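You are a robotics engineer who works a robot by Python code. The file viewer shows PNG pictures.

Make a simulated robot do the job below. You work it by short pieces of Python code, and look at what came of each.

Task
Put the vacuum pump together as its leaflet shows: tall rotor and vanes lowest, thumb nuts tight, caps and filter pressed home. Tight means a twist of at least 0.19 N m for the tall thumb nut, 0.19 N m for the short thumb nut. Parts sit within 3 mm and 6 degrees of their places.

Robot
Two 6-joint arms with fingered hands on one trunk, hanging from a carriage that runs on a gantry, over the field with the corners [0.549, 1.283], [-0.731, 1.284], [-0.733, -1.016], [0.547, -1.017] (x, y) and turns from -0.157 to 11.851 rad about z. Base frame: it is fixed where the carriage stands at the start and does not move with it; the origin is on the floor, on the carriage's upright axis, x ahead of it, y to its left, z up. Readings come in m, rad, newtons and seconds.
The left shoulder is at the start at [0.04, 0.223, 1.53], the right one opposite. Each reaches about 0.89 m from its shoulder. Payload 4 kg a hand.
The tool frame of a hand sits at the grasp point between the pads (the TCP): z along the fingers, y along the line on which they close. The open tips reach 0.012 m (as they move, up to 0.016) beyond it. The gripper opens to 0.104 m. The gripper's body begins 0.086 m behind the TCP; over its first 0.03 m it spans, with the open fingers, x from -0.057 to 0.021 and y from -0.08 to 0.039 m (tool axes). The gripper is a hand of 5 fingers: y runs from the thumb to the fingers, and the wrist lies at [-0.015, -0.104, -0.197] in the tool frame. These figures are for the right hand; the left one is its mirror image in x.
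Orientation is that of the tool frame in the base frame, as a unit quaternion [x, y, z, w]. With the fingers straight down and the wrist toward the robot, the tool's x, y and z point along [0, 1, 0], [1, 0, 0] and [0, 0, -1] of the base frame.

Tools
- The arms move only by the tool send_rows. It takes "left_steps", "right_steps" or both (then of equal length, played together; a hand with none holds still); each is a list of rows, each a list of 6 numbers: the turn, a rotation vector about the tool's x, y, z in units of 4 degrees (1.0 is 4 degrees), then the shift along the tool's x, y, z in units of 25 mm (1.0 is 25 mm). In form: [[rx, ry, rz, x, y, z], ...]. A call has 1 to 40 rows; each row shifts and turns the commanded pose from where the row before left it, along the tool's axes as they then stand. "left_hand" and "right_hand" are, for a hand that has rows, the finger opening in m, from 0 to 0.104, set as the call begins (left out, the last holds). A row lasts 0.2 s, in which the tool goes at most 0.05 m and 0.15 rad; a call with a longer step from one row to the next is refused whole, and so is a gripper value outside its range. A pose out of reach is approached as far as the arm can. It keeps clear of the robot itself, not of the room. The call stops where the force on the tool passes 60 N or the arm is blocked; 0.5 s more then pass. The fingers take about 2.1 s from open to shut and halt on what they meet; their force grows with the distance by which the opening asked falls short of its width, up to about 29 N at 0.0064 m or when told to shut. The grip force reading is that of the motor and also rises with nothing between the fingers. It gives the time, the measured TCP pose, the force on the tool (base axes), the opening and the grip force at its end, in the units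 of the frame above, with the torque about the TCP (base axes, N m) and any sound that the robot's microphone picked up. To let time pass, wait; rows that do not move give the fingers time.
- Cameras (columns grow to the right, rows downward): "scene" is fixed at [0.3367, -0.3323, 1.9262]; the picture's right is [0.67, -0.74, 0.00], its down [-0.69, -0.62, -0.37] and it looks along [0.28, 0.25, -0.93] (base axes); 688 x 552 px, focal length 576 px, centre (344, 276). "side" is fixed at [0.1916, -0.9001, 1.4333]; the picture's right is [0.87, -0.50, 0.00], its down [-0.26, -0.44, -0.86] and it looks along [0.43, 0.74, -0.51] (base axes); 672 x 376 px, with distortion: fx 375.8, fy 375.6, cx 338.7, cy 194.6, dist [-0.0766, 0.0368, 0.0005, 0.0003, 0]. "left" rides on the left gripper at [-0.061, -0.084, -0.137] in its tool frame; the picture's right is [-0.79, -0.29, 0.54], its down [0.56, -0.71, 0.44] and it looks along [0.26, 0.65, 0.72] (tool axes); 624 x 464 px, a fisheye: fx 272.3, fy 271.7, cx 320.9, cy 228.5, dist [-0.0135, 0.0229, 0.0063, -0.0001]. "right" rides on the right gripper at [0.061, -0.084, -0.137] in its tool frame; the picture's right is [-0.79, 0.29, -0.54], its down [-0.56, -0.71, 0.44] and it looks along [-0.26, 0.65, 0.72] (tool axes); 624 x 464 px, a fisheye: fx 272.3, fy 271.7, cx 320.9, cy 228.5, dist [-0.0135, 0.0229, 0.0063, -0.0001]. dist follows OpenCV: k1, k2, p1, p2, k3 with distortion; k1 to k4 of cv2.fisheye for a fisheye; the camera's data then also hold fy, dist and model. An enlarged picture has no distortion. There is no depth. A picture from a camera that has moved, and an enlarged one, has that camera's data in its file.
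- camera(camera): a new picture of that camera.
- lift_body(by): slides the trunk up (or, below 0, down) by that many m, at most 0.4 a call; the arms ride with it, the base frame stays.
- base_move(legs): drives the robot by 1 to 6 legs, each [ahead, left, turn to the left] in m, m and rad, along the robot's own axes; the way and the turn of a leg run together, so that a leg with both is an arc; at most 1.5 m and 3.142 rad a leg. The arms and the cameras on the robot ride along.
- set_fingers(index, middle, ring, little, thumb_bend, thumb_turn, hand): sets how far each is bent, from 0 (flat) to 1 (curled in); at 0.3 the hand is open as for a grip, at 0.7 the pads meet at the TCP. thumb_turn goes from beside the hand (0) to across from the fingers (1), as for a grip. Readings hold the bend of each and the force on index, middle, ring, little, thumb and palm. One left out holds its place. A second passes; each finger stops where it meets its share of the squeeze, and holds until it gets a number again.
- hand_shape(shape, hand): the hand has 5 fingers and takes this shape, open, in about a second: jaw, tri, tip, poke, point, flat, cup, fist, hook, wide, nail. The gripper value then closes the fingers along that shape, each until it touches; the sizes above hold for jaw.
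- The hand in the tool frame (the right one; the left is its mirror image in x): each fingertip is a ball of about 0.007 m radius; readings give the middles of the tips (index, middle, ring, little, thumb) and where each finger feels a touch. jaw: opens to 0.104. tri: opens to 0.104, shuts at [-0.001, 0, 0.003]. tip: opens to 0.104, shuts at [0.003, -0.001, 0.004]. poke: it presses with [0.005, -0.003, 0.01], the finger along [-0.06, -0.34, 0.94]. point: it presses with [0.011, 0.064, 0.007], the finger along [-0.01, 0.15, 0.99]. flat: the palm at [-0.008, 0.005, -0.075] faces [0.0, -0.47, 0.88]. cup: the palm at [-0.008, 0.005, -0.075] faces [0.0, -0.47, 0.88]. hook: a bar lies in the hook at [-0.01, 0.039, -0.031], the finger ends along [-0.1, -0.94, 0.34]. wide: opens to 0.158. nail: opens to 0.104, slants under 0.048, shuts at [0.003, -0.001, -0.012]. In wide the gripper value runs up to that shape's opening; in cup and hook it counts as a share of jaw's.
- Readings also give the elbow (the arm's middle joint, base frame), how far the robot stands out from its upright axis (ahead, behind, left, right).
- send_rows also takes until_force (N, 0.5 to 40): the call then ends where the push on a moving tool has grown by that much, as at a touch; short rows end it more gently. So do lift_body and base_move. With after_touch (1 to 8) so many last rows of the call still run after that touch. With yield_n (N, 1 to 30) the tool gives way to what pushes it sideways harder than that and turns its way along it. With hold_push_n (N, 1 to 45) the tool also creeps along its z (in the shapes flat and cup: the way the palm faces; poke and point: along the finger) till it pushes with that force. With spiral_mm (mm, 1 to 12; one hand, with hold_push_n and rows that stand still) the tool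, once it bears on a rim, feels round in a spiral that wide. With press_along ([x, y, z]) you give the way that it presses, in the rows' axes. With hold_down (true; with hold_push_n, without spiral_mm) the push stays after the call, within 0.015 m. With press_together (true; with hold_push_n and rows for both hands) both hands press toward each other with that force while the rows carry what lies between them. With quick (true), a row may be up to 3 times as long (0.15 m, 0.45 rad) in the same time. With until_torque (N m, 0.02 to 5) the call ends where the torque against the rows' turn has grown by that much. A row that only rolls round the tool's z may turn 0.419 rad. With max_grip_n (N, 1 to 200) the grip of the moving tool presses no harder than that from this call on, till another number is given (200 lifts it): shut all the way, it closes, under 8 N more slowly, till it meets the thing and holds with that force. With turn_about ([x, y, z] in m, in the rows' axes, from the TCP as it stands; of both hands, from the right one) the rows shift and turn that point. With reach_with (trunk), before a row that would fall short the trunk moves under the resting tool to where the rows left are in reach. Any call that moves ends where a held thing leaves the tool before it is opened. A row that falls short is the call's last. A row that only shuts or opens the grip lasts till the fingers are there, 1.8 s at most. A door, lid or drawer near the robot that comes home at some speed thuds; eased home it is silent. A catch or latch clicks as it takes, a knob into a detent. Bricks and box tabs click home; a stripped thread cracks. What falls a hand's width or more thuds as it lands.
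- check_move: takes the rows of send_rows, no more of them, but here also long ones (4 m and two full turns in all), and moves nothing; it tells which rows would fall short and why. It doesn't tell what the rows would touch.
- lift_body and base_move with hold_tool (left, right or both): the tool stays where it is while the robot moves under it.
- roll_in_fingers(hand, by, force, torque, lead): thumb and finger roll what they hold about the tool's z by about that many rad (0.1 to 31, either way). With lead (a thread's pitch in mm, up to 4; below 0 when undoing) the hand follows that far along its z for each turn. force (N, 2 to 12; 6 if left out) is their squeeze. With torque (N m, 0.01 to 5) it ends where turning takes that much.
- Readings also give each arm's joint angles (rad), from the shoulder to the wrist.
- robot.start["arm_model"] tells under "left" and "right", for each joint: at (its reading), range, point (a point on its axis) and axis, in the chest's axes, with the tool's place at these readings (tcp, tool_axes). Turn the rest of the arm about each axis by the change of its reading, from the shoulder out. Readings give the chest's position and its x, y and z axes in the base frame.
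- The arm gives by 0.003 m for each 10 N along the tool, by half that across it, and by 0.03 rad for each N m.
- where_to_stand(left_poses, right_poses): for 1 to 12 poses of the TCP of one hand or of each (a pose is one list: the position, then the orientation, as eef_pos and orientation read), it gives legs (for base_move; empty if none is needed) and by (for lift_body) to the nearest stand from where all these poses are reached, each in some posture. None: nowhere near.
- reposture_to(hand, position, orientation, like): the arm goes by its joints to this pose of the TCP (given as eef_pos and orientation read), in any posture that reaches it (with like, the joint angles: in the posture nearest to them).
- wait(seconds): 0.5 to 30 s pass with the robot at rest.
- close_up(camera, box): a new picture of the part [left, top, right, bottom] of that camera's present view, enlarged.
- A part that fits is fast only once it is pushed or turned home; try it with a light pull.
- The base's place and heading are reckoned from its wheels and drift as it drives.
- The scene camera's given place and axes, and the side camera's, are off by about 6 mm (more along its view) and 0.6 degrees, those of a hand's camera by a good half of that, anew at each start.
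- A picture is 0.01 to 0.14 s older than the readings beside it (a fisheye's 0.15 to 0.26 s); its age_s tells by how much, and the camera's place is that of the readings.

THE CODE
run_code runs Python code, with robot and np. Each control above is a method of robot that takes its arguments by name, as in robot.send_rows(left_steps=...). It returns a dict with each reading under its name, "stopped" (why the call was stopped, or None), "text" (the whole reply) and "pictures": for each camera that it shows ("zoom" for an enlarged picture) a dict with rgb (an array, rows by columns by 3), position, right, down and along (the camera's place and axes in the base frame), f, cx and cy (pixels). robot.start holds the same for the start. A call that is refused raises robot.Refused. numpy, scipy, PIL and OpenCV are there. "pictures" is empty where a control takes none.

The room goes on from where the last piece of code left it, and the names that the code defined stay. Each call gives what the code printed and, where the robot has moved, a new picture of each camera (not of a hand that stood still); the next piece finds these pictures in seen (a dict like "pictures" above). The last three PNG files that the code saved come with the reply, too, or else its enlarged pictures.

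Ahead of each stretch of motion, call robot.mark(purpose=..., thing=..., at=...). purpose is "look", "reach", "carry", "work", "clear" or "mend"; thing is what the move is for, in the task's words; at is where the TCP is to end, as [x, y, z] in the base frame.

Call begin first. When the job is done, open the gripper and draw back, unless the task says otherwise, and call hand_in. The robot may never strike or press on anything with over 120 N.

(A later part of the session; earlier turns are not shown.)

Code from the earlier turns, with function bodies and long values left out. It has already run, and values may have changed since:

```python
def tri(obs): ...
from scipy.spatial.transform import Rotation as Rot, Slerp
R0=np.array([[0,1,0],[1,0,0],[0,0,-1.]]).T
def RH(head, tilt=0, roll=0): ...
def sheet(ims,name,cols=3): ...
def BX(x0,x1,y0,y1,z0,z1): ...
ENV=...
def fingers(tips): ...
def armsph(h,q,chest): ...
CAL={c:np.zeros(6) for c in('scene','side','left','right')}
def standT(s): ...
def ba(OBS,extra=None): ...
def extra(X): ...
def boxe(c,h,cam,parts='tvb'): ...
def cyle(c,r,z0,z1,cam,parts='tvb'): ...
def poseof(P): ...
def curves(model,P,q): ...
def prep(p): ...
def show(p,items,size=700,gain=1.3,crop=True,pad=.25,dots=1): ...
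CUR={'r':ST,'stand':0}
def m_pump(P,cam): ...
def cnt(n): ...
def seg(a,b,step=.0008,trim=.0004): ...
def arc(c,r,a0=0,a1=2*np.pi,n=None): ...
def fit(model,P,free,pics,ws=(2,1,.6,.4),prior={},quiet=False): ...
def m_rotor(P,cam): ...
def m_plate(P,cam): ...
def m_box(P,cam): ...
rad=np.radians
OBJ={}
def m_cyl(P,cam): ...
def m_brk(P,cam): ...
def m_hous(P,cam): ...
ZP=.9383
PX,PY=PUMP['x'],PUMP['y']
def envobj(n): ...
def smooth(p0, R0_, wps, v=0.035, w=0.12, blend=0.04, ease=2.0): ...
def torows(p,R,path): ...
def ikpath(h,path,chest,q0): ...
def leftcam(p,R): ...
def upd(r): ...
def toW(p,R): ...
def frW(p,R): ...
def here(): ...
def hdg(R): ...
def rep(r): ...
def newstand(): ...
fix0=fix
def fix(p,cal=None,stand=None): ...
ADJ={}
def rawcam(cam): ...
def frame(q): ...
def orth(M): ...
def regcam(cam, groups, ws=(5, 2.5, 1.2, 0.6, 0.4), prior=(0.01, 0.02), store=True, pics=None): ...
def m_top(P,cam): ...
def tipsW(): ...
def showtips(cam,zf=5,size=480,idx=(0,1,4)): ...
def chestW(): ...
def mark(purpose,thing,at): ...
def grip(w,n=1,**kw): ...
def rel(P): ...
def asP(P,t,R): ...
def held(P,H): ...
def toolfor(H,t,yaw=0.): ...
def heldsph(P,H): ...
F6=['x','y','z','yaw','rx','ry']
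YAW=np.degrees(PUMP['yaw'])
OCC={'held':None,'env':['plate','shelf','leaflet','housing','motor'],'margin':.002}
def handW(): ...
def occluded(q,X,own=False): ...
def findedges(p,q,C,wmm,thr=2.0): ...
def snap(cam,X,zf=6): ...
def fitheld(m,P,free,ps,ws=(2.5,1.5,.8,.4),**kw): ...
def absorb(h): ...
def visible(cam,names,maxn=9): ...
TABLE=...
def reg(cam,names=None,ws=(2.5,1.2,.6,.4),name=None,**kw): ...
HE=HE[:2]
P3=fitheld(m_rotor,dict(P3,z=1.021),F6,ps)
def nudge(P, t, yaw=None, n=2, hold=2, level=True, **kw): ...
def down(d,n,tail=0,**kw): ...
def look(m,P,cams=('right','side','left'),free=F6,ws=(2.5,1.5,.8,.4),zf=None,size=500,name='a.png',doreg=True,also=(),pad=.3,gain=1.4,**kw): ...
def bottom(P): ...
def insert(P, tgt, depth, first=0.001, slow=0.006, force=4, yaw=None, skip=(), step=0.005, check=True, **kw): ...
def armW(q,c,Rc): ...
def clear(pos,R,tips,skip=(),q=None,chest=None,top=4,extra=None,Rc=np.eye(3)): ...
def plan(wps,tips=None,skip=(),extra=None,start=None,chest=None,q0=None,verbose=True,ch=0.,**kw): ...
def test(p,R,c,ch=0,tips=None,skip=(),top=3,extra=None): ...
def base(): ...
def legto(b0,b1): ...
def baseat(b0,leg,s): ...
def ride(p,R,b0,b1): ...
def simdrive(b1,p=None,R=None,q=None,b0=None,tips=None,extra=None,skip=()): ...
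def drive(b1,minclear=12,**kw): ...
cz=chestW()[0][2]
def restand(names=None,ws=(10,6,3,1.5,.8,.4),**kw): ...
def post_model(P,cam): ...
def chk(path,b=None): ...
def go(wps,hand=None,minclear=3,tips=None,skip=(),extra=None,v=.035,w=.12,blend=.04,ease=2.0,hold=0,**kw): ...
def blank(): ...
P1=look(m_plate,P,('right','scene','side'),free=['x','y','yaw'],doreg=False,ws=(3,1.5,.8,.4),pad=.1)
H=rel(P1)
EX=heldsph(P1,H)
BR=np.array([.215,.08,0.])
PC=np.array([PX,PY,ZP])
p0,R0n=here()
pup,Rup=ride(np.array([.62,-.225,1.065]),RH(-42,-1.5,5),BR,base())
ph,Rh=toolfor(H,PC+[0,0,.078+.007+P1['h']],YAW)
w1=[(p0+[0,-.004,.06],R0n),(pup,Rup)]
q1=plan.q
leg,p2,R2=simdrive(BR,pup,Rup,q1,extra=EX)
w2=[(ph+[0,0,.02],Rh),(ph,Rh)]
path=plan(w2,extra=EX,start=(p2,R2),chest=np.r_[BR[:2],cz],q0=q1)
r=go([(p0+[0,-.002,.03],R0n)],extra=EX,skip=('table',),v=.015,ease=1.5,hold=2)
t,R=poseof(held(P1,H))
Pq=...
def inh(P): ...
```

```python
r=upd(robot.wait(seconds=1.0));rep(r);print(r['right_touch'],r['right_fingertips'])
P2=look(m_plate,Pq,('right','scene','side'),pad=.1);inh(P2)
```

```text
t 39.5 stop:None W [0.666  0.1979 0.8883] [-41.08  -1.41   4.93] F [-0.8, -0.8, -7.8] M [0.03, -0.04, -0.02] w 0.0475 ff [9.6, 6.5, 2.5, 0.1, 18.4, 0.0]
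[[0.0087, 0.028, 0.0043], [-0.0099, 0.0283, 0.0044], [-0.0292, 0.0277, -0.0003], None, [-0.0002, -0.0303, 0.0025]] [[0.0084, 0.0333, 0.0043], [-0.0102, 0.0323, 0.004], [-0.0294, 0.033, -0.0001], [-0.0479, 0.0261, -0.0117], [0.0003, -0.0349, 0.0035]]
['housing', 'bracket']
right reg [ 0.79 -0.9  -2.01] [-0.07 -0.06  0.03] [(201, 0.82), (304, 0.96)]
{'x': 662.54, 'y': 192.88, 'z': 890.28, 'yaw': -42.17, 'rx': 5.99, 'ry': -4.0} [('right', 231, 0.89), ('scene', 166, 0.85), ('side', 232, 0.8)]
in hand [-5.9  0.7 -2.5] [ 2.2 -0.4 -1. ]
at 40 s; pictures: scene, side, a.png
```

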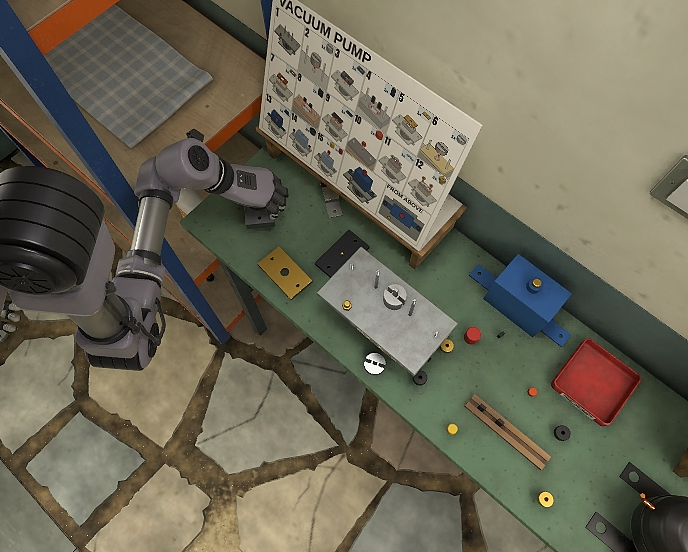

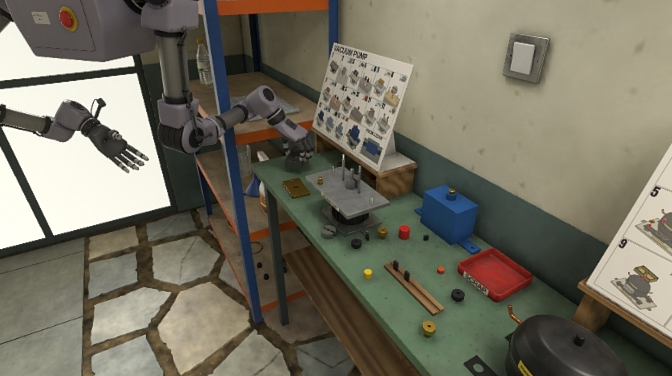

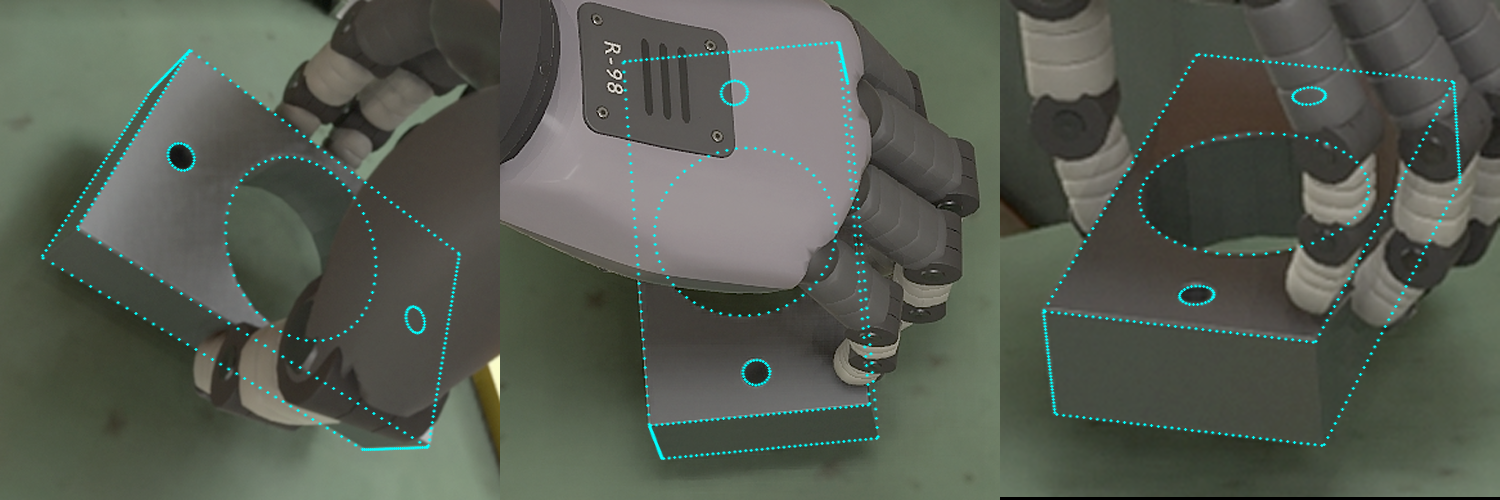

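```python
H=rel(P2);EX=heldsph(P2,H);p0,R0n=here()
ph,Rh=toolfor(H,PC+[0,0,.078+.007+P1['h']],YAW)
r=go([(p0+[0,-.002,.04],R0n),(pup+[0,0,.005],Rup)],extra=EX,skip=('table',),v=.025,w=.09,ease=2.5)
assert not r['stopped'] and r['right_finger forces'][4]>10
r=drive(BR,extra=EX)
assert not r['stopped'] and r['right_finger forces'][4]>10
r=go([(ph+[0,0,.022],Rh),(ph+[0,0,.002],Rh)],extra=EX,v=.02,w=.1,hold=2)
Pq=held(P2,H);OCC['held']=np.array([np.r_[poseof(Pq)[0]+[0,y,-.013],.035] for y in(-.03,0,.03)])
restand(ws=(6,3,1.5,.8,.4));reg('left',ws=(8,4,2,1,.5),prior=(.02,.04))
P3=look(m_plate,held(P2,H),pad=.1,doreg=False,ws=(5,3,1.5,.8,.4));inh(P3);print((bottom(P3)-PC)*1000)
```

```text
12 rows ikerr 0.0000 margins [1.04 0.25 0.25 2.14 0.31 1.55] |j6|>1.41 qend [ 0.   -0.11  2.27 -0.44 -1.7   0.55] 
   [(17.9, 'post', 'arm', 0.0), (34.3, 'rack2', 'arm', 0.97), (40.3, 'shelf', 'held', 0.2), (44.3, 'brass', 'held', 0.0), (46.2, 'leaflet', 'held', 0.2), (58.5, 'legL', 'held', 0.3)]
t 42.3 stop:None W [0.6675 0.2232 1.0707] [-2.86 -1.66  4.91] F [0.7, -0.1, -6.6] M [0.05, 0.0, 0.0] w 0.048 ff [9.0, 6.0, 2.0, 0.0, 16.7, 0.0]
  > right joints allow a turn about the tool's z of: [0.349, -2.618]
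  miss mm [ 0.37 -2.26  0.7 ] deg [-0.09  0.17  0.29]
drive [ 0.009 -0.143 -0.678] [(24.3, 'studL', 'held', 0.62), (25.9, 'studR', 'held', 0.79), (35.7, 'rack2', 'arm', 0.0), (42.7, 'post', 'arm', 0.0), (51.8, 'shaft', 'held', 0.71)]
t 44.8 stop:None W [ 0.6211 -0.2293  1.0709] [-41.84  -1.76   5.06] F [-0.1, -0.1, -8.2] M [0.02, -0.04, 0.02] w 0.0482 ff [9.1, 6.4, 1.8, 0.0, 17.2, 0.0]
  base [ 0.2155  0.0783 -0.054 ]
11 rows ikerr 0.0000 margins [1.16 0.18 0.25 2.44 0.3  2.47] |j6|>1.58 qend [ 0.04 -0.22  2.19 -0.2  -1.58 -0.16] 
   [(8.3, 'studL', 'held', 0.95), (8.3, 'studR', 'held', 0.95), (36.3, 'shaft', 'held', 0.95), (61.4, 'rotT', 'held', 0.95), (73.3, 'inlet', 'held', 0.95), (83.3, 'sL', 'held', 0.95)]
Traceback (most recent call last):
  File "code51", line 7, in <module>
    r=go([(ph+[0,0,.022],Rh),(ph+[0,0,.002],Rh)],extra=EX,v=.02,w=.1,hold=2)
  File "code45", line 4, in go
    t=chk(path);assert t.startswith('every row'),t
                       ~~~~~~~~~~~~^^^^^^^^^^^^^
AssertionError: right hand would fall short: row 7, 8, 10 (row 7: the arm would meet the robot's body; short by 0.007 m and 0.07 rad; the last pose is in reach with the trunk moved by 0.05 m; with reach_with the robot looks for a place from which the rows are in reach)
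at 45 s; pictures: scene, right, left, side
```

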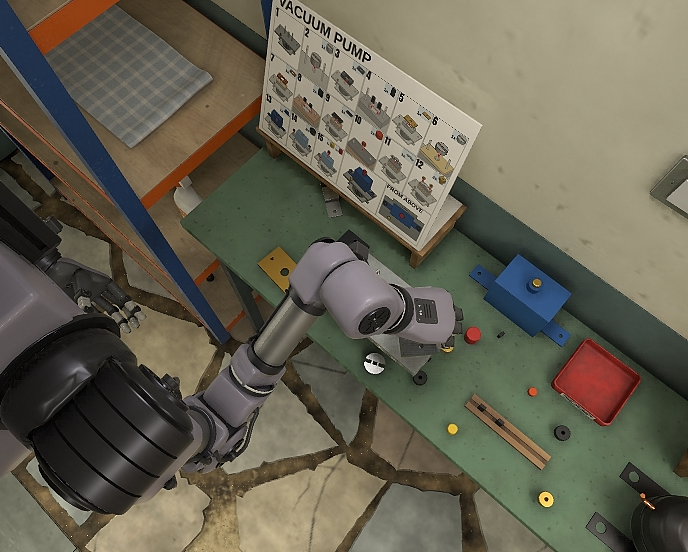

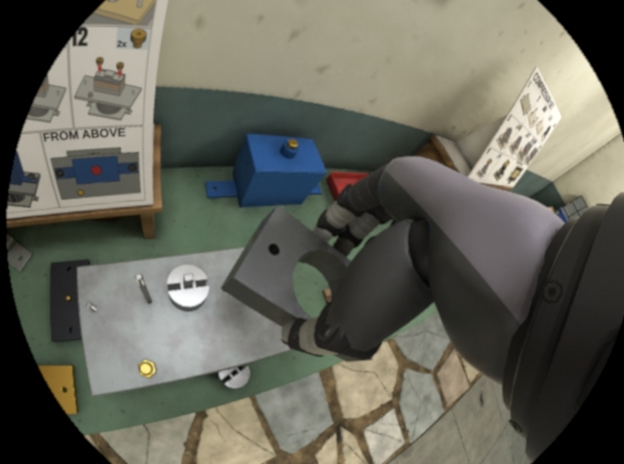

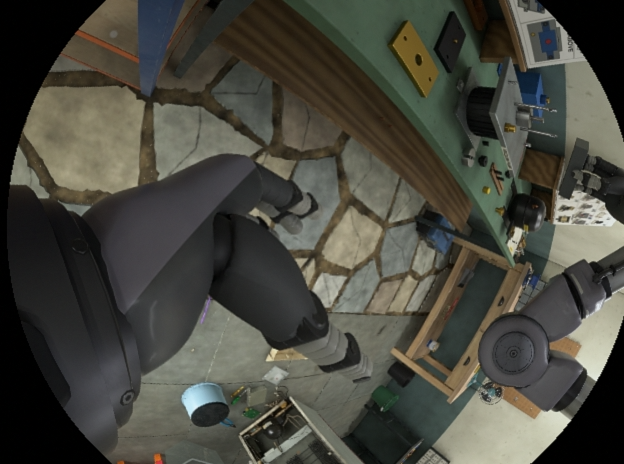

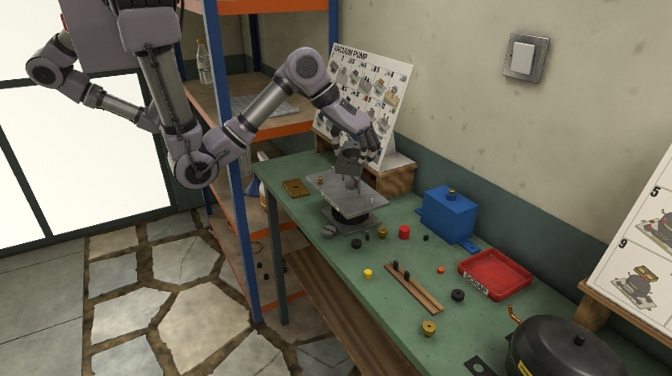

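```python
BR=np.array([.21,.13,0.])
r=drive(BR,extra=EX)
assert not r['stopped'] and r['right_finger forces'][4]>10
r=go([(ph+[0,0,.018],Rh),(ph+[0,0,.002],Rh)],extra=EX,v=.02,w=.11,hold=2)
Pq=held(P2,H);OCC['held']=np.array([np.r_[poseof(Pq)[0]+[0,y,-.013],.035] for y in(-.03,0,.03)])
restand(ws=(6,3,1.5,.8,.4));reg('left',ws=(8,4,2,1,.5),prior=(.02,.04))
P3=look(m_plate,held(P2,H),pad=.1,doreg=False,ws=(5,3,1.5,.8,.4));inh(P3);print((bottom(P3)-PC)*1000)
```

```text
drive [-0.006  0.052  0.001] [(33.3, 'studR', 'held', 0.58), (41.9, 'studL', 'held', 1.0), (62.7, 'shaft', 'held', 1.0), (85.7, 'rotT', 'held', 1.0), (90.7, 'post_L', 'left', 0.08)]
t 46.0 stop:None W [ 0.616  -0.1764  1.0702] [-41.73  -1.75   5.06] F [0.0, -0.5, -7.9] M [-0.05, -0.02, -0.04] w 0.0482 ff [9.3, 6.3, 1.9, 0.1, 17.5, 0.1]
  base [0.2094 0.1303 0.0491]
10 rows ikerr 0.0000 margins [1.16 0.31 0.25 2.45 0.3  2.47] |j6|>1.59 qend [ 0.03  0.06  2.2   0.03 -1.59 -0.  ] 
   [(8.3, 'studL', 'held', 0.94), (8.3, 'studR', 'held', 0.94), (36.3, 'shaft', 'held', 0.94), (61.4, 'rotT', 'held', 0.94), (73.3, 'inlet', 'held', 0.94), (83.3, 'sL', 'held', 0.94)]
t 48.7 stop:None W [ 0.6577 -0.1568  1.047 ] [ 0.78 -0.58 -2.35] F [0.2, 0.7, -8.3] M [0.0, -0.01, 0.01] w 0.048 ff [9.5, 5.8, 2.3, 0.0, 17.5, 0.0]
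  > right joints allow a turn about the tool's z of: [0.524, -1.571]
  miss mm [-0.29  0.5  -0.86] deg [-0.13  0.1  -0.05]
['brass', 'black', 'rotS', 'bracket', 'yellow', 'blackN2', 'brassN2', 'orange']
right reg [-1.91 -2.4  -0.48] [0.08 0.04 0.07] [(340, 0.78), (230, 0.91), (257, 0.85), (407, 0.84), (126, 0.97), (155, 0.68), (153, 0.67), (109, 0.94)]
stand [ 0.2193 -1.9794  0.0597] dz -0.6658678093849346
['pump', 'brass', 'black', 'rotS', 'housing', 'yellow', 'blackN1', 'blackN2', 'brassN2']
left reg [2.56 1.74 0.7 ] [ 0.01  0.14 -0.03] [(366, 0.6), (377, 0.76), (318, 0.96), (323, 0.97), (344, 0.76), (127, 0.85), (157, 0.79), (134, 0.84), (157, 0.55)]
{'x': 656.3, 'y': -164.28, 'z': 1051.22, 'yaw': -0.88, 'rx': 0.65, 'ry': 0.2} [('right', 228, 0.91), ('side', 362, 0.78), ('left', 347, 0.63)]
in hand [-4.7 -0.2 -4. ] [ 3.  -0.3 -1.7]
[-2.552  -0.9783 87.6258]
at 49 s; pictures: scene, right, left, side, a.png
```

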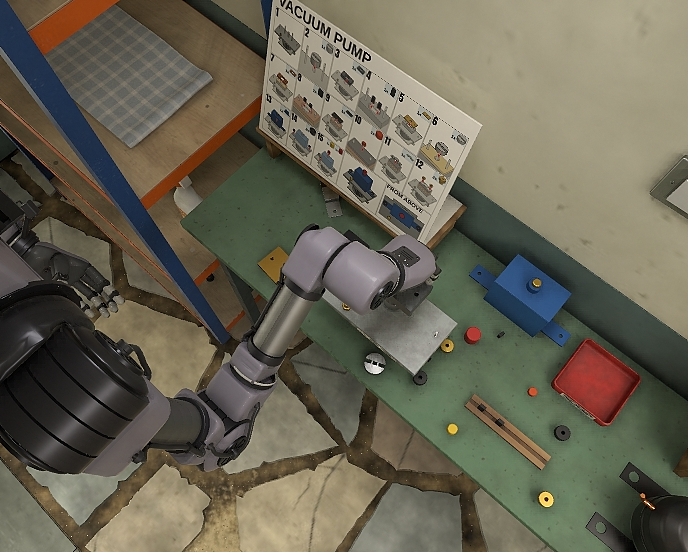

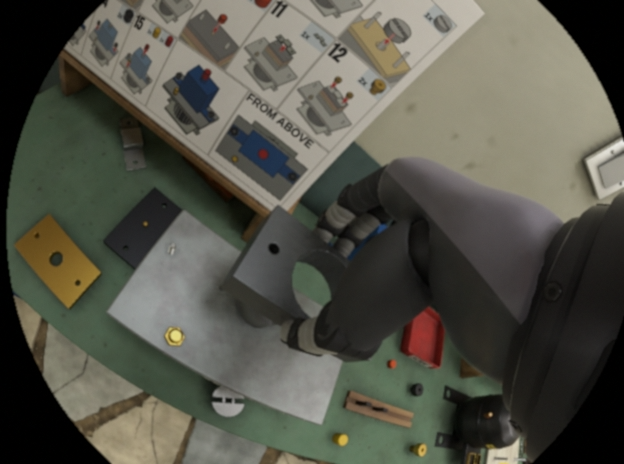

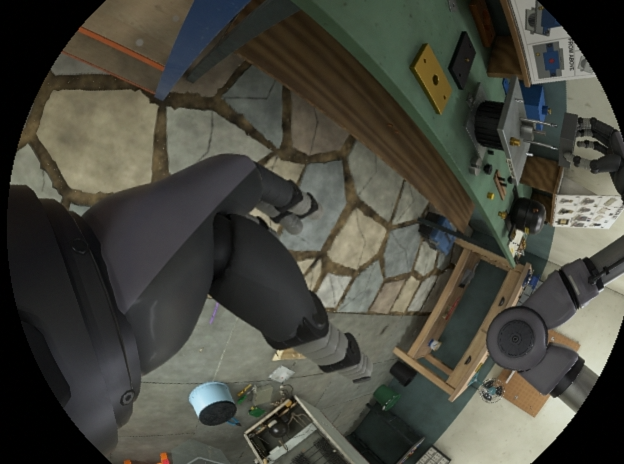

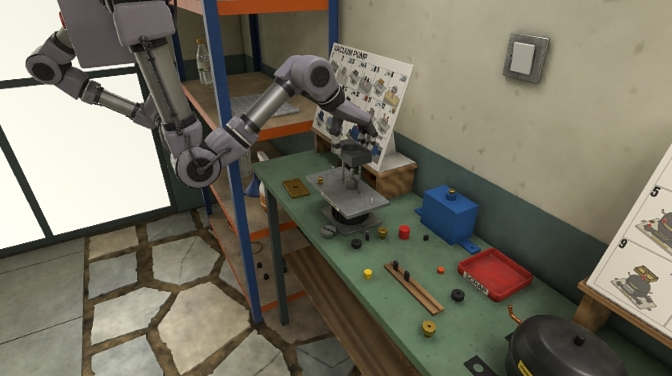

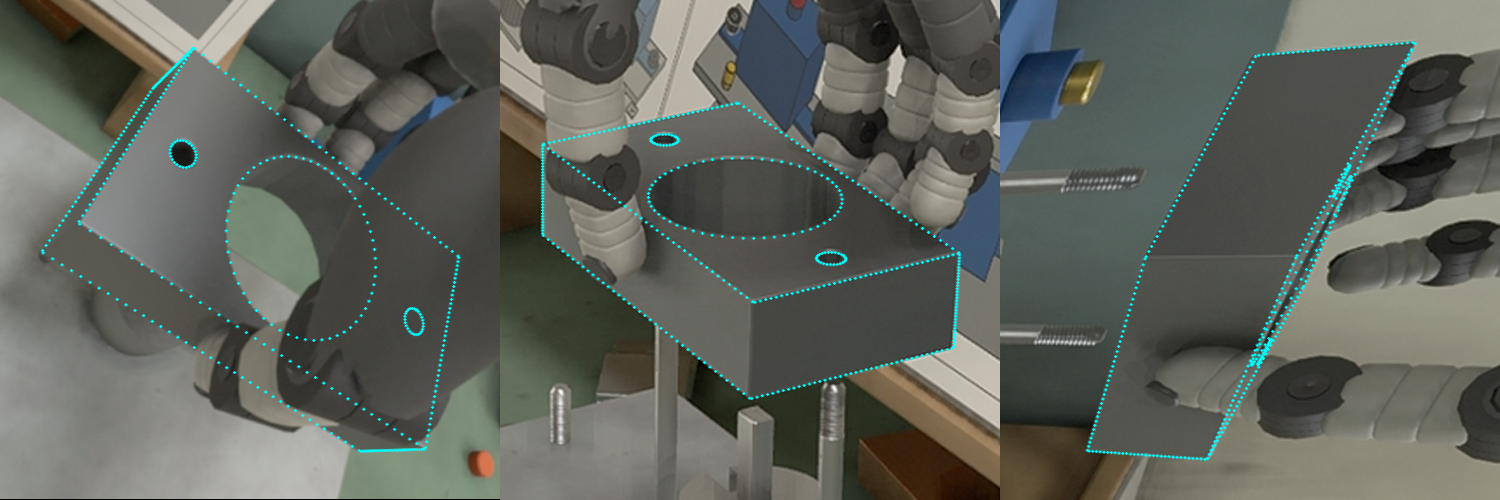

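```python
CAL['left']=absorb(HE[-1]);P3['h']=.0258
P4=nudge(P3,PC+[0,0,.078+.003+P3['h']])
P4=look(m_plate,P4,doreg='all',pad=.1);inh(P4);print('bottom-target',(bottom(P4)-PC)*1000)
```

```text
t 50.2 stop:None W [ 0.6584 -0.1577  1.0414] [ 1.91 -0.46 -3.15] F [0.4, -0.3, -8.2] M [0.03, 0.01, 0.0] w 0.048 ff [9.1, 6.1, 1.9, 0.1, 17.3, 0.0]
  > right joints allow a turn about the tool's z of: [0.524, -1.571]
['brass', 'black', 'rotS', 'bracket', 'yellow', 'blackN2', 'brassN2', 'orange']
right reg [ 1.16 -0.59 -0.31] [ 0.05 -0.05 -0.05] [(340, 0.78), (243, 0.89), (253, 0.86), (411, 0.9), (126, 0.94), (154, 0.64), (153, 0.67), (109, 0.8)]
['pump', 'brass', 'black', 'rotS', 'housing', 'yellow', 'blackN1', 'blackN2', 'brassN2']
left reg [ 0.27  0.02 -0.1 ] [-0.01 -0.03 -0.  ] [(368, 0.61), (375, 0.83), (318, 0.96), (326, 0.96), (343, 0.8), (127, 0.85), (157, 0.76), (132, 0.85), (157, 0.51)]
{'x': 659.07, 'y': -162.79, 'z': 1045.82, 'yaw': 0.55, 'rx': 0.37, 'ry': 0.36} [('right', 223, 0.92), ('side', 362, 0.79), ('left', 353, 0.75)]
in hand [-5.4  0.4 -4.1] [ 3.5 -0.  -1.4]
bottom-target [ 0.1418  0.3913 81.7173]
at 50 s; pictures: scene, right, side, a.png
```

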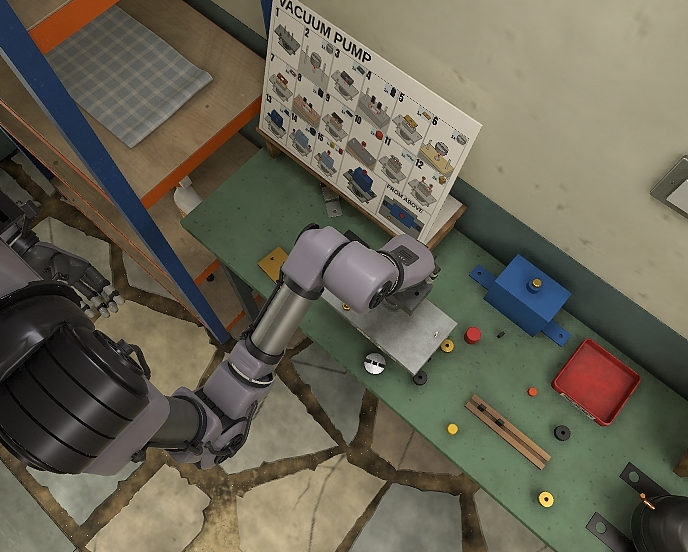

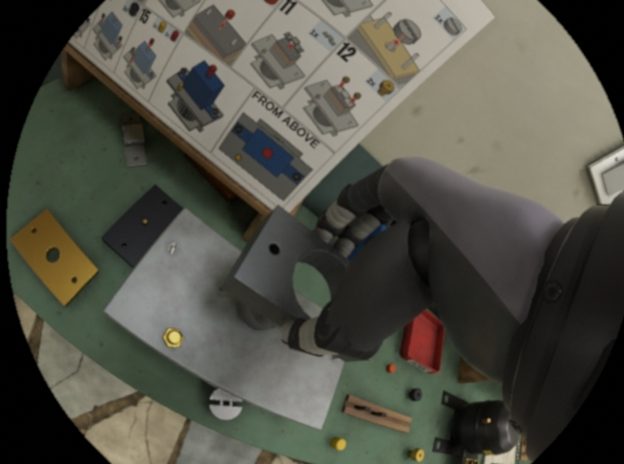

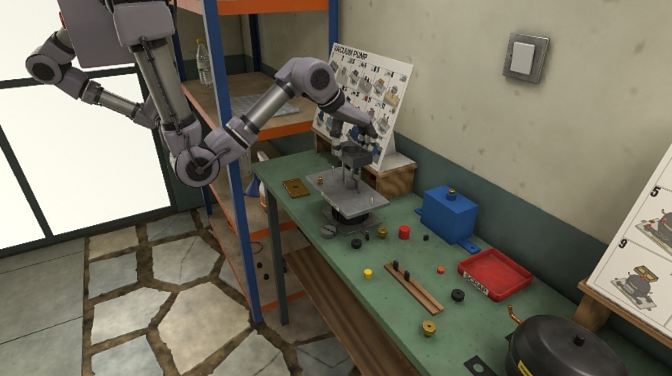

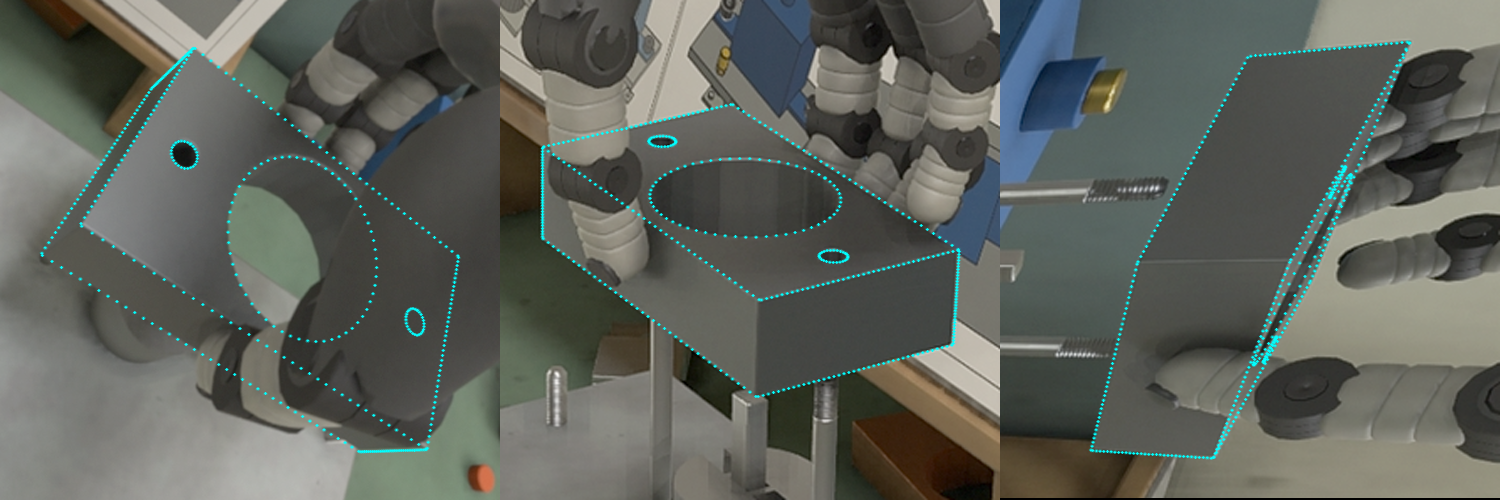

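```python
plan([(here()[0]-[0,0,.082],here()[1])],skip=('rotT',))
H=rel(P4);r=insert(P4,PC,.084,check=False,force=5)
```

```text
5 rows ikerr 0.0000 margins [1.09 0.43 0.35 2.86 0.46 2.96] |j6|>1.29 qend [-0.07  0.03  2.   -0.   -1.29 -0.04] 
   [(9.1, 'plate', 'i', 0.92), (15.4, 'studR', 'l', 0.92), (17.4, 'motor', 'i', 0.92), (17.9, 'studL', 'palm', 0.92), (19.3, 'shaft', 'm', 0.5), (40.6, 'inlet', 't', 0.92)]
t 55.2 stop:stopped in row 21 (right hand): the force on the tool changed by as much as was asked; the commanded pose now lies on the row's line, as far along as the tool got W [ 0.6585 -0.1603  0.9612] [ 1.18 -0.35 -3.08] F [-0.5, 0.3, -5.3] M [-0.03, -0.1, -0.01] w 0.048 ff [9.4, 6.4, 1.9, 0.1, 17.8, 0.0]
  > right joints allow a turn about the tool's z of: [0.698, -1.745]
  > stopped in row 21 (right hand): the force on the tool changed by as much as was asked; the commanded pose now lies on the row's line, as far along as the tool got
  moved mm [  0.1  -2.6 -80.2]
at 55 s; pictures: scene, right, side
```

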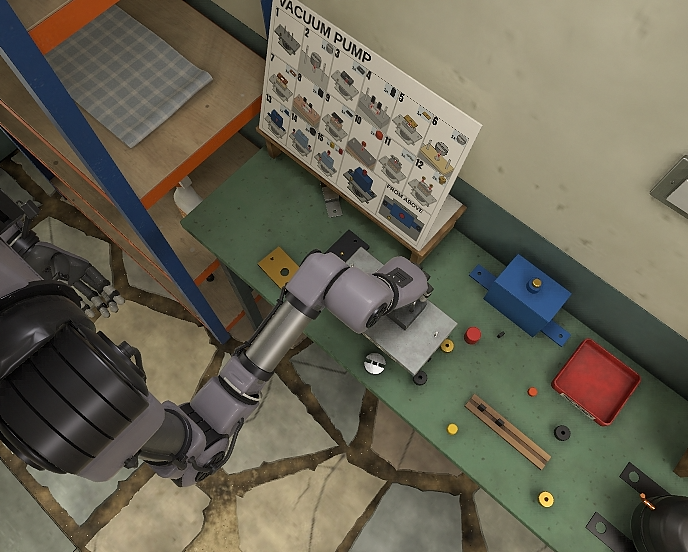

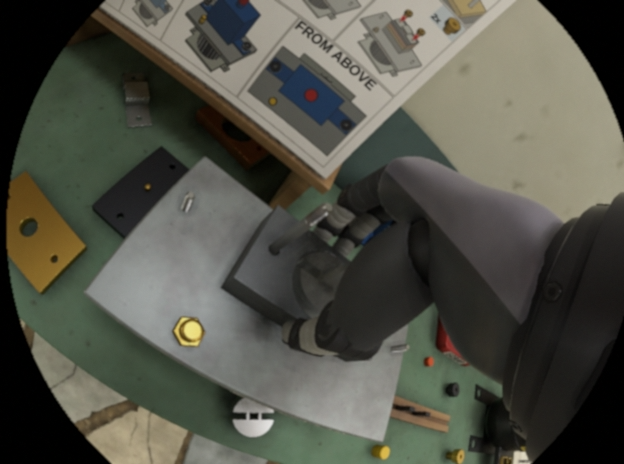

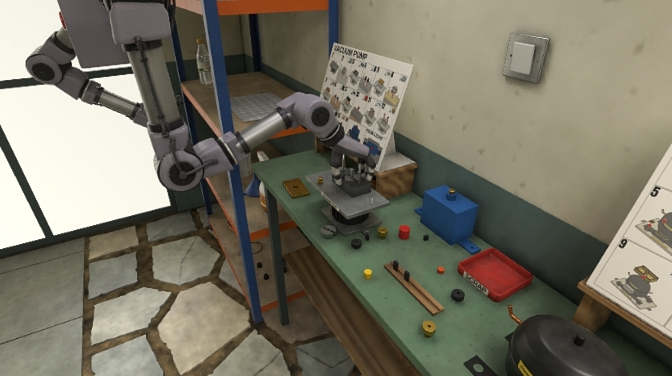

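```python
OBJ['grey']=dict(OBJ['grey'],x=PX,y=PY,z=ZP+.0258,h=.0258,yaw=rad(YAW),rx=0,ry=0);ENV['stack']=BX(PX-.029,PX+.029,PY-.052,PY+.052,ZP,ZP+.026);ENV.pop('rotT');OCC['held']=None
V=OBJ['vT1'];pv=np.array([V['x'],V['y'],V['z']])
mark('clear','grey stator',here()[0]+[0,-.02,.045])
r=grip(.072)
p0,R0n=here();Rv=RH(-5,1,0)
mark('reach','tall vane',pv+[0,-.003,0])
r=go([(p0+[0,0,.04],R0n),(np.array([.645,-.33,.985]),RH(-3)),(pv+[0,-.004,.04],Rv)],skip=(),hold=0,minclear=2)
r=upd(robot.set_fingers(hand='right',index=.6,thumb_bend=.6,thumb_turn=.93));rep(r);print(r['right_fingertips'],r['right_bend'])
ps=[snap(k,PC+[0,0,.02],5) for k in('scene','side','left')]
Pq=fit(m_plate,OBJ['grey'],F6,ps,(1.5,.8,.4));print((bottom(Pq)-PC)*1000)
Pr=fit(m_rotor,dict(OBJ['rotT'],top=1),['x','y','z','yaw'],ps[:2],(1,.6,.4))
sheet([show(p,[(m_plate,Pq),(m_rotor,Pr)],500,pad=.1) for p in ps],'a.png')
```

```text
t 57.2 stop:None W [ 0.6587 -0.1598  0.9611] [ 1.03 -0.27 -3.  ] F [-0.1, -0.6, -0.8] M [-0.01, 0.0, 0.01] w 0.0732 ff [0.0, 0.0, 0.0, 0.1, 0.0, 0.1]
  > right joints allow a turn about the tool's z of: [0.698, -1.745]
  tips [[0.009, 0.0434, 0.0039], [-0.0093, 0.0432, 0.0041], [-0.0305, 0.0437, 0.0016], [-0.0528, 0.042, -0.0116], [-0.0001, -0.0436, 0.0035]] grip 0.1 bend [0.42, 0.42, 0.42, 0.43, 0.42, 0.99]
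12 rows ikerr 0.0000 margins [0.89 0.44 0.42 2.2  0.61 2.63] |j6|>0.71 qend [-0.24  0.79  1.62  0.66 -0.71  0.19] 
   [(7.2, 'stack', 'i', 0.0), (15.3, 'plate', 'i', 0.0), (18.7, 'studR', 'l', 0.0), (22.8, 'studL', 'i', 0.0), (23.6, 'motor', 'i', 0.0), (29.0, 'shaft', 'i', 0.13)]
t 60.2 stop:None W [ 0.6325 -0.4049  0.9058] [-4.88  1.06 -0.04] F [-0.6, 0.4, -0.1] M [0.01, -0.03, -0.03] w 0.0732 ff [0.0, 0.1, 0.1, 0.0, 0.0, 0.0]
  > right joints allow a turn about the tool's z of: [3.142, -1.92]
  miss mm [-0.45  2.31 -1.65] deg [-0.04 -0.05  0.12]
t 61.1 stop:None W [ 0.6324 -0.4048  0.9057] [-4.88  0.97  0.04] F [0.8, 0.7, 0.0] M [0.0, 0.02, 0.01] w 0.0278 ff [0.0, 0.1, 0.0, 0.1, 0.0, 0.1]
[[0.0068, 0.0198, 0.0039], [-0.0093, 0.0432, 0.0041], [-0.0299, 0.043, 0.0009], [-0.0528, 0.042, -0.0116], [0.0088, -0.0224, 0.003]] [0.6, 0.42, 0.42, 0.43, 0.52, 0.95]
{'x': 658.23, 'y': -163.31, 'z': 964.38, 'yaw': -0.18, 'rx': -0.17, 'ry': 0.08} [('scene', 404, 0.81), ('side', 0, 0), ('left', 414, 0.84)]
[-0.5758 -0.3786  0.2829]
{'x': 661.92, 'y': -163.26, 'z': 963.93, 'yaw': -1.43} [('scene', 222, 0.99), ('side', 0, 0)]
at 61 s; pictures: scene, right, side, a.png
```

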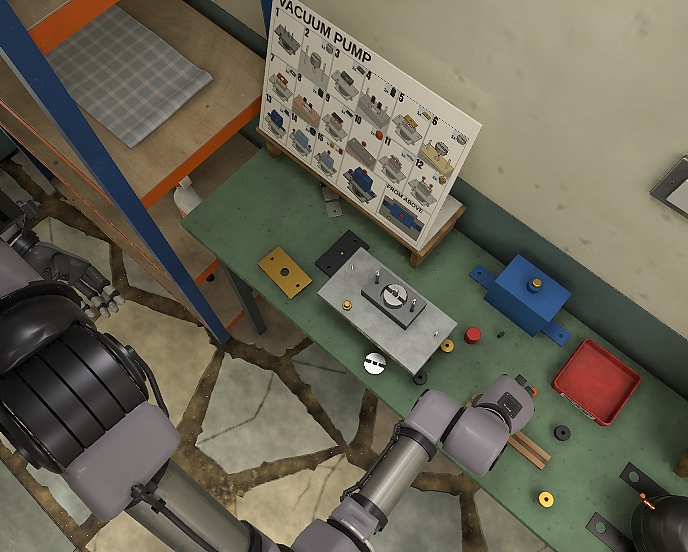

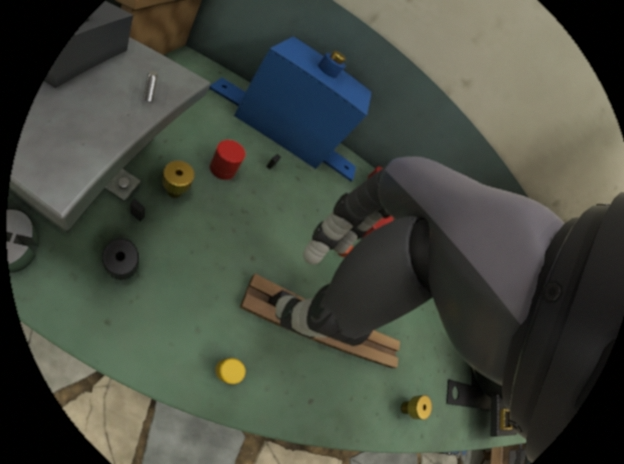

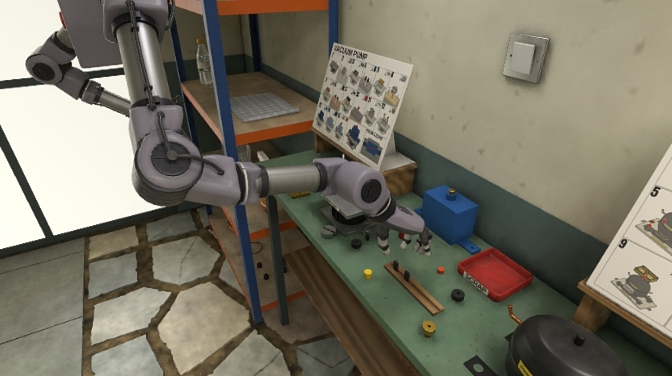

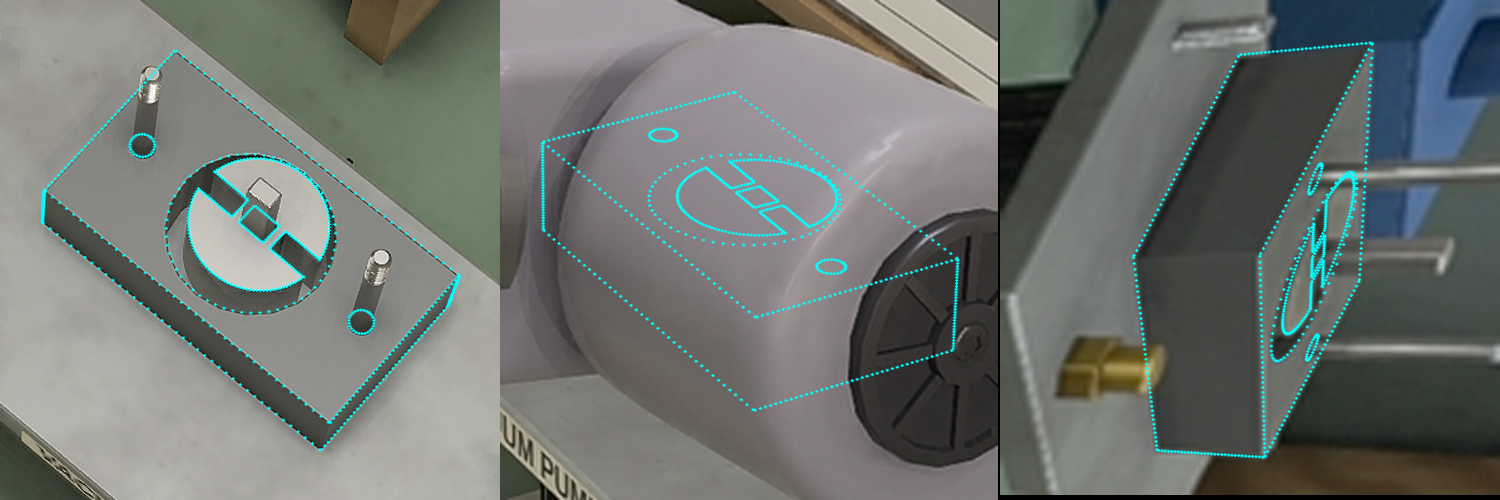

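```python
OBJ['rotT'].update(x=Pr['x'],y=Pr['y'],yaw=Pr['yaw']);OBJ['grey'].update(x=Pq['x'],y=Pq['y'],yaw=Pq['yaw'],z=.9643,h=.026)
OCC['env'].append('stack')
restand(ws=(3,1.5,.8,.4),name='b.png')
PIN=np.array([.0063,-.0008,.0037])
def sf(**kw):
    r=upd(robot.set_fingers(hand='right',**kw));rep(r);print('  tips',r['right_fingertips'],r['right_bend'],r.get('right_touch'));return r
Rv=RH(0,1,0);pgv=pv-[0,0,.0045]-Rv@PIN
r=go([(pgv,Rv)],skip=('vT1',),v=.02,ease=1.5,hold=2)
reg('right');a=ADJ['right'];raw=rawcam('right');raw.pop('adj');print('cam corr',(a['pose'][0]-fix0(raw)['position'])*1000)
def trueTCP():
    a=ADJ['right'];raw=rawcam('right');raw.pop('adj');q0=fix0(raw);D=a['pose'][1]@orth(frame(q0)).T;p,R=here();return a['pose'][0]+D@(p-q0['position']),D@R
print('true miss',(trueTCP()[0]-pgv)*1000)
sheet([showtips('side',6,700,(0,4)),showtips('right',5,700,(0,4))],'a.png',2)
```

```text
['housing', 'red', 'yellow', 'blackN1', 'brassN1', 'brassN2']
right reg [ 0.09  0.56 -1.42] [ 0.07  0.   -0.05] [(553, 0.97), (171, 0.94), (124, 0.98), (145, 0.66), (146, 0.84), (148, 0.57)]
stand [-0.3512 -0.7813  0.0107] dz -1.834991513277262
4 rows ikerr 0.0000 margins [0.92 1.12 0.91 2.06 1.3  2.85] |j6|>0.67 qend [-0.15  0.72  1.46  0.8  -0.67 -0.11] 
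   [(9.9, 'rail', 't', 0.83), (18.1, 'table', 'i', 0.83), (30.1, 'yellow', 't', 0.83), (32.1, 'vT2', 'i', 0.83), (38.7, 'orange', 'r', 0.83), (62.8, 'blackN2', 'l', 0.83)]
t 62.4 stop:None W [ 0.6343 -0.4099  0.8684] [-0.39  0.97  0.  ] F [0.2, 0.9, 0.8] M [0.01, -0.02, -0.01] w 0.0281 ff [0.0, 0.0, 0.0, 0.0, 0.1, 0.0]
  > right joints allow a turn about the tool's z of: [2.793, -1.396]
  miss mm [ 0.64 -0.37  1.74] deg [ 0.    0.03 -0.39]
['housing', 'red', 'yellow', 'blackN1', 'brassN1', 'brassN2']
right reg [ 0.25 -0.85 -1.33] [0.05 0.01 0.1 ] [(513, 0.94), (170, 0.83), (123, 1.0), (146, 0.7), (152, 0.82), (134, 0.72)]
cam corr [-0.4653 -1.8502 -1.6115]
true miss [ 0.2597 -1.9608  0.0641]
at 62 s; pictures: scene, right, side, b.png, a.png
```

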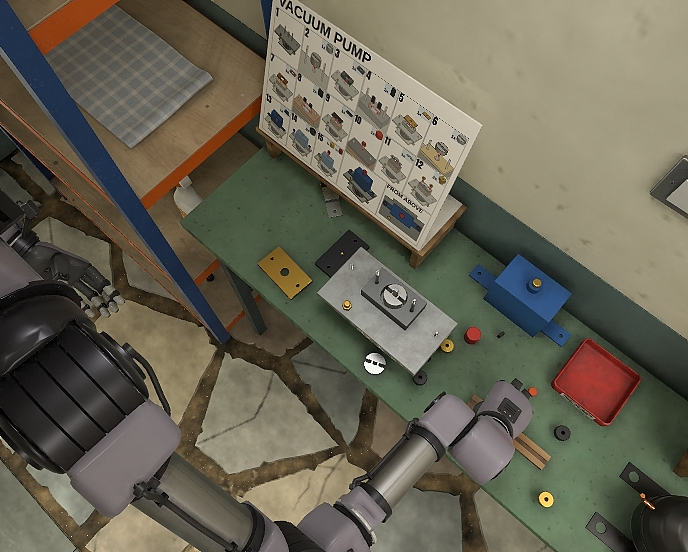

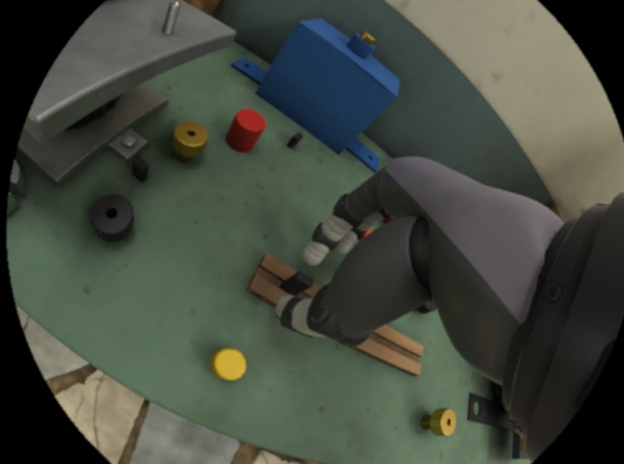

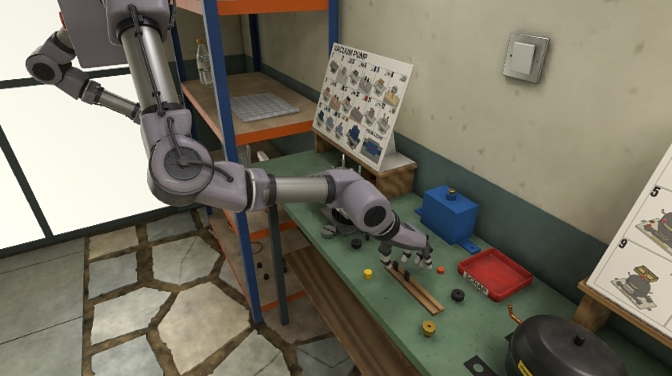

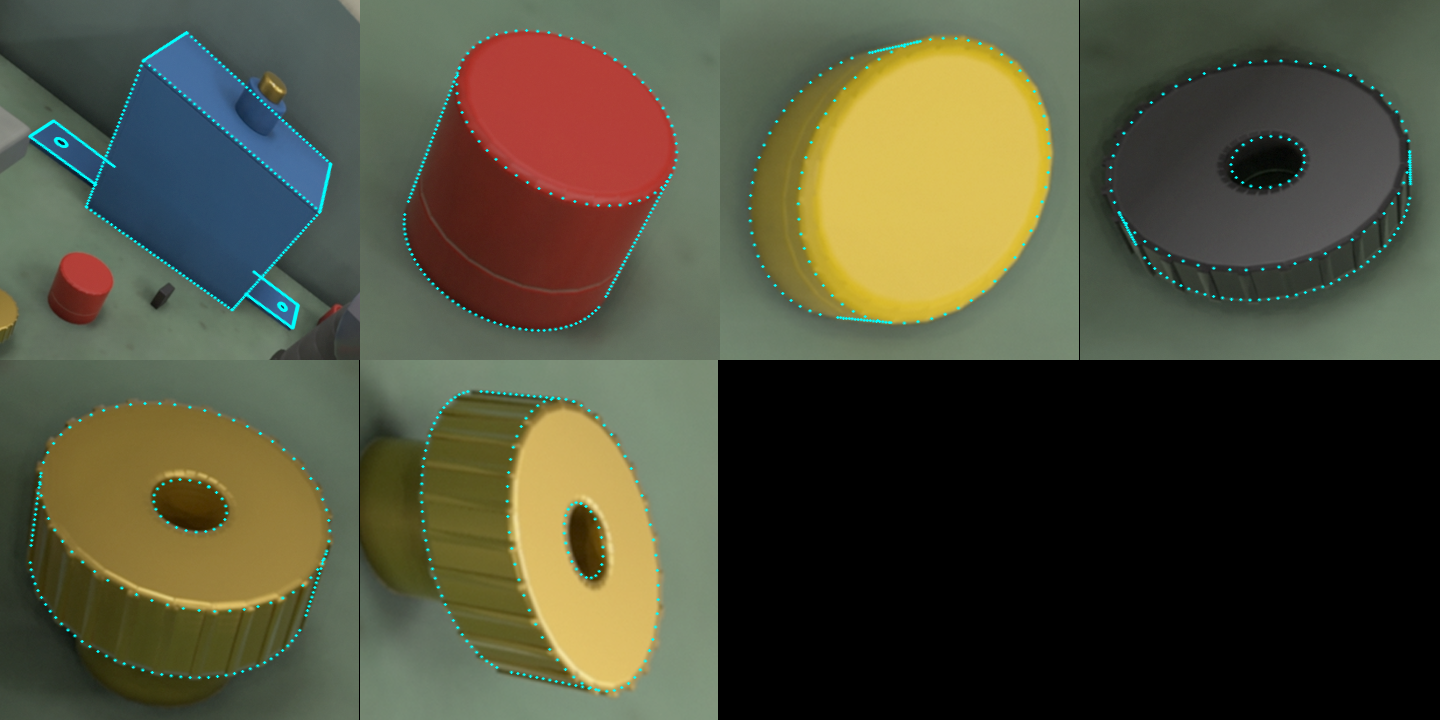

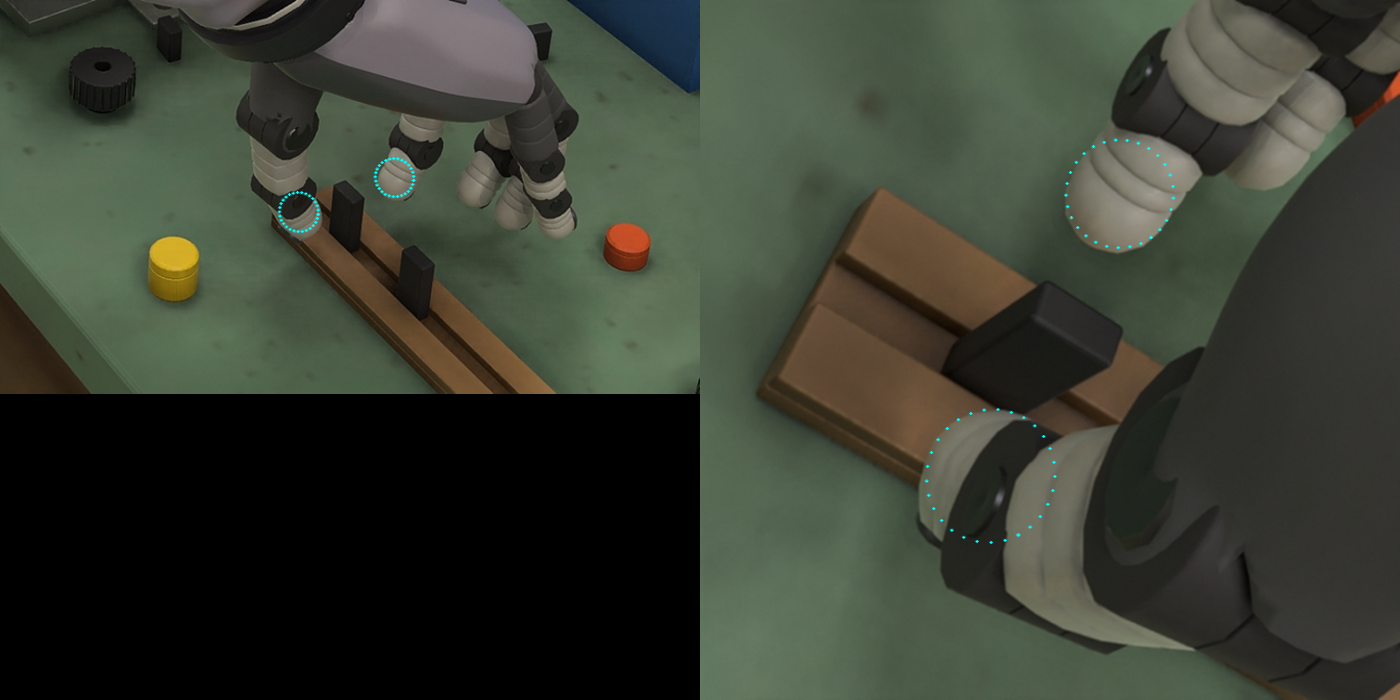

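```python
T=tipsW()[[0,4]];pS=snap('side',T.mean(0),6);pR=snap('right',T.mean(0),5)
Xi,e=tri([(fix(pS),395*672/700,181*672/700),(fix(pR),420*624/700,198*624/700)]);print(Xi,e,'reading-based',T[0]);pt,Rt=trueTCP();print('cam-based',pt+Rt@CUR['r']['right_fingertips'][0])
Vn=look(m_box,OBJ['vT1'],('right','side'),free=['x','y','z','yaw'],doreg=False,ws=(1.5,.8,.4),zf={'right':8})
for h in HE:
    if h['cam']=='right':print(h['stand'],h['t'],np.round(absorb(h)[:3]*1000,1),np.round(np.degrees(absorb(h)[3:]),2))
print(CAL['right'][:3]*1000)
```

```text
[ 0.6542 -0.4038  0.8639] [0.00016792503626956383, 0.00016792503626987255] reading-based [ 0.6542 -0.4032  0.8648]
cam-based [ 0.6538 -0.4048  0.8632]
{'x': 632.82, 'y': -403.25, 'z': 867.41, 'yaw': -0.03} [('right', 89, 0.97), ('side', 99, 0.98)]
1 9.3 [-1.   1.   0.7] [ 0.01 -0.14  0.02]
1 18.7 [-2.3 -0.1 -0.4] [-0.05 -0.04 -0.03]
1 19.6 [-1.7  0.8 -0. ] [ 0.03 -0.11  0.06]
2 29.7 [ 1.4 -0.4  0.8] [-0.17 -0.19 -0.03]
2 30.6 [0.3 1.  0.3] [-0.1  -0.23  0.05]
3 33.9 [-0.6  0.6  0.8] [-0.04 -0.16  0.05]
3 38.5 [-1.3  2.2  1.6] [-0.12 -0.21  0.01]
3 39.5 [-1.2  2.2  1.5] [-0.11 -0.21  0.02]
5 48.7 [-1.4  0.9  0. ] [ 0.01 -0.11  0.01]
5 50.2 [-2.8  2.5 -0.1] [-0.07 -0.15  0.06]
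5 61.1 [-1.6  1.8  0.9] [-0.01 -0.12  0.06]
5 62.4 [-1.8  1.2  0.8] [-0.02 -0.14 -0.04]
[-0.9183  0.9317 -0.4951]
at 62 s; pictures: a.png
```

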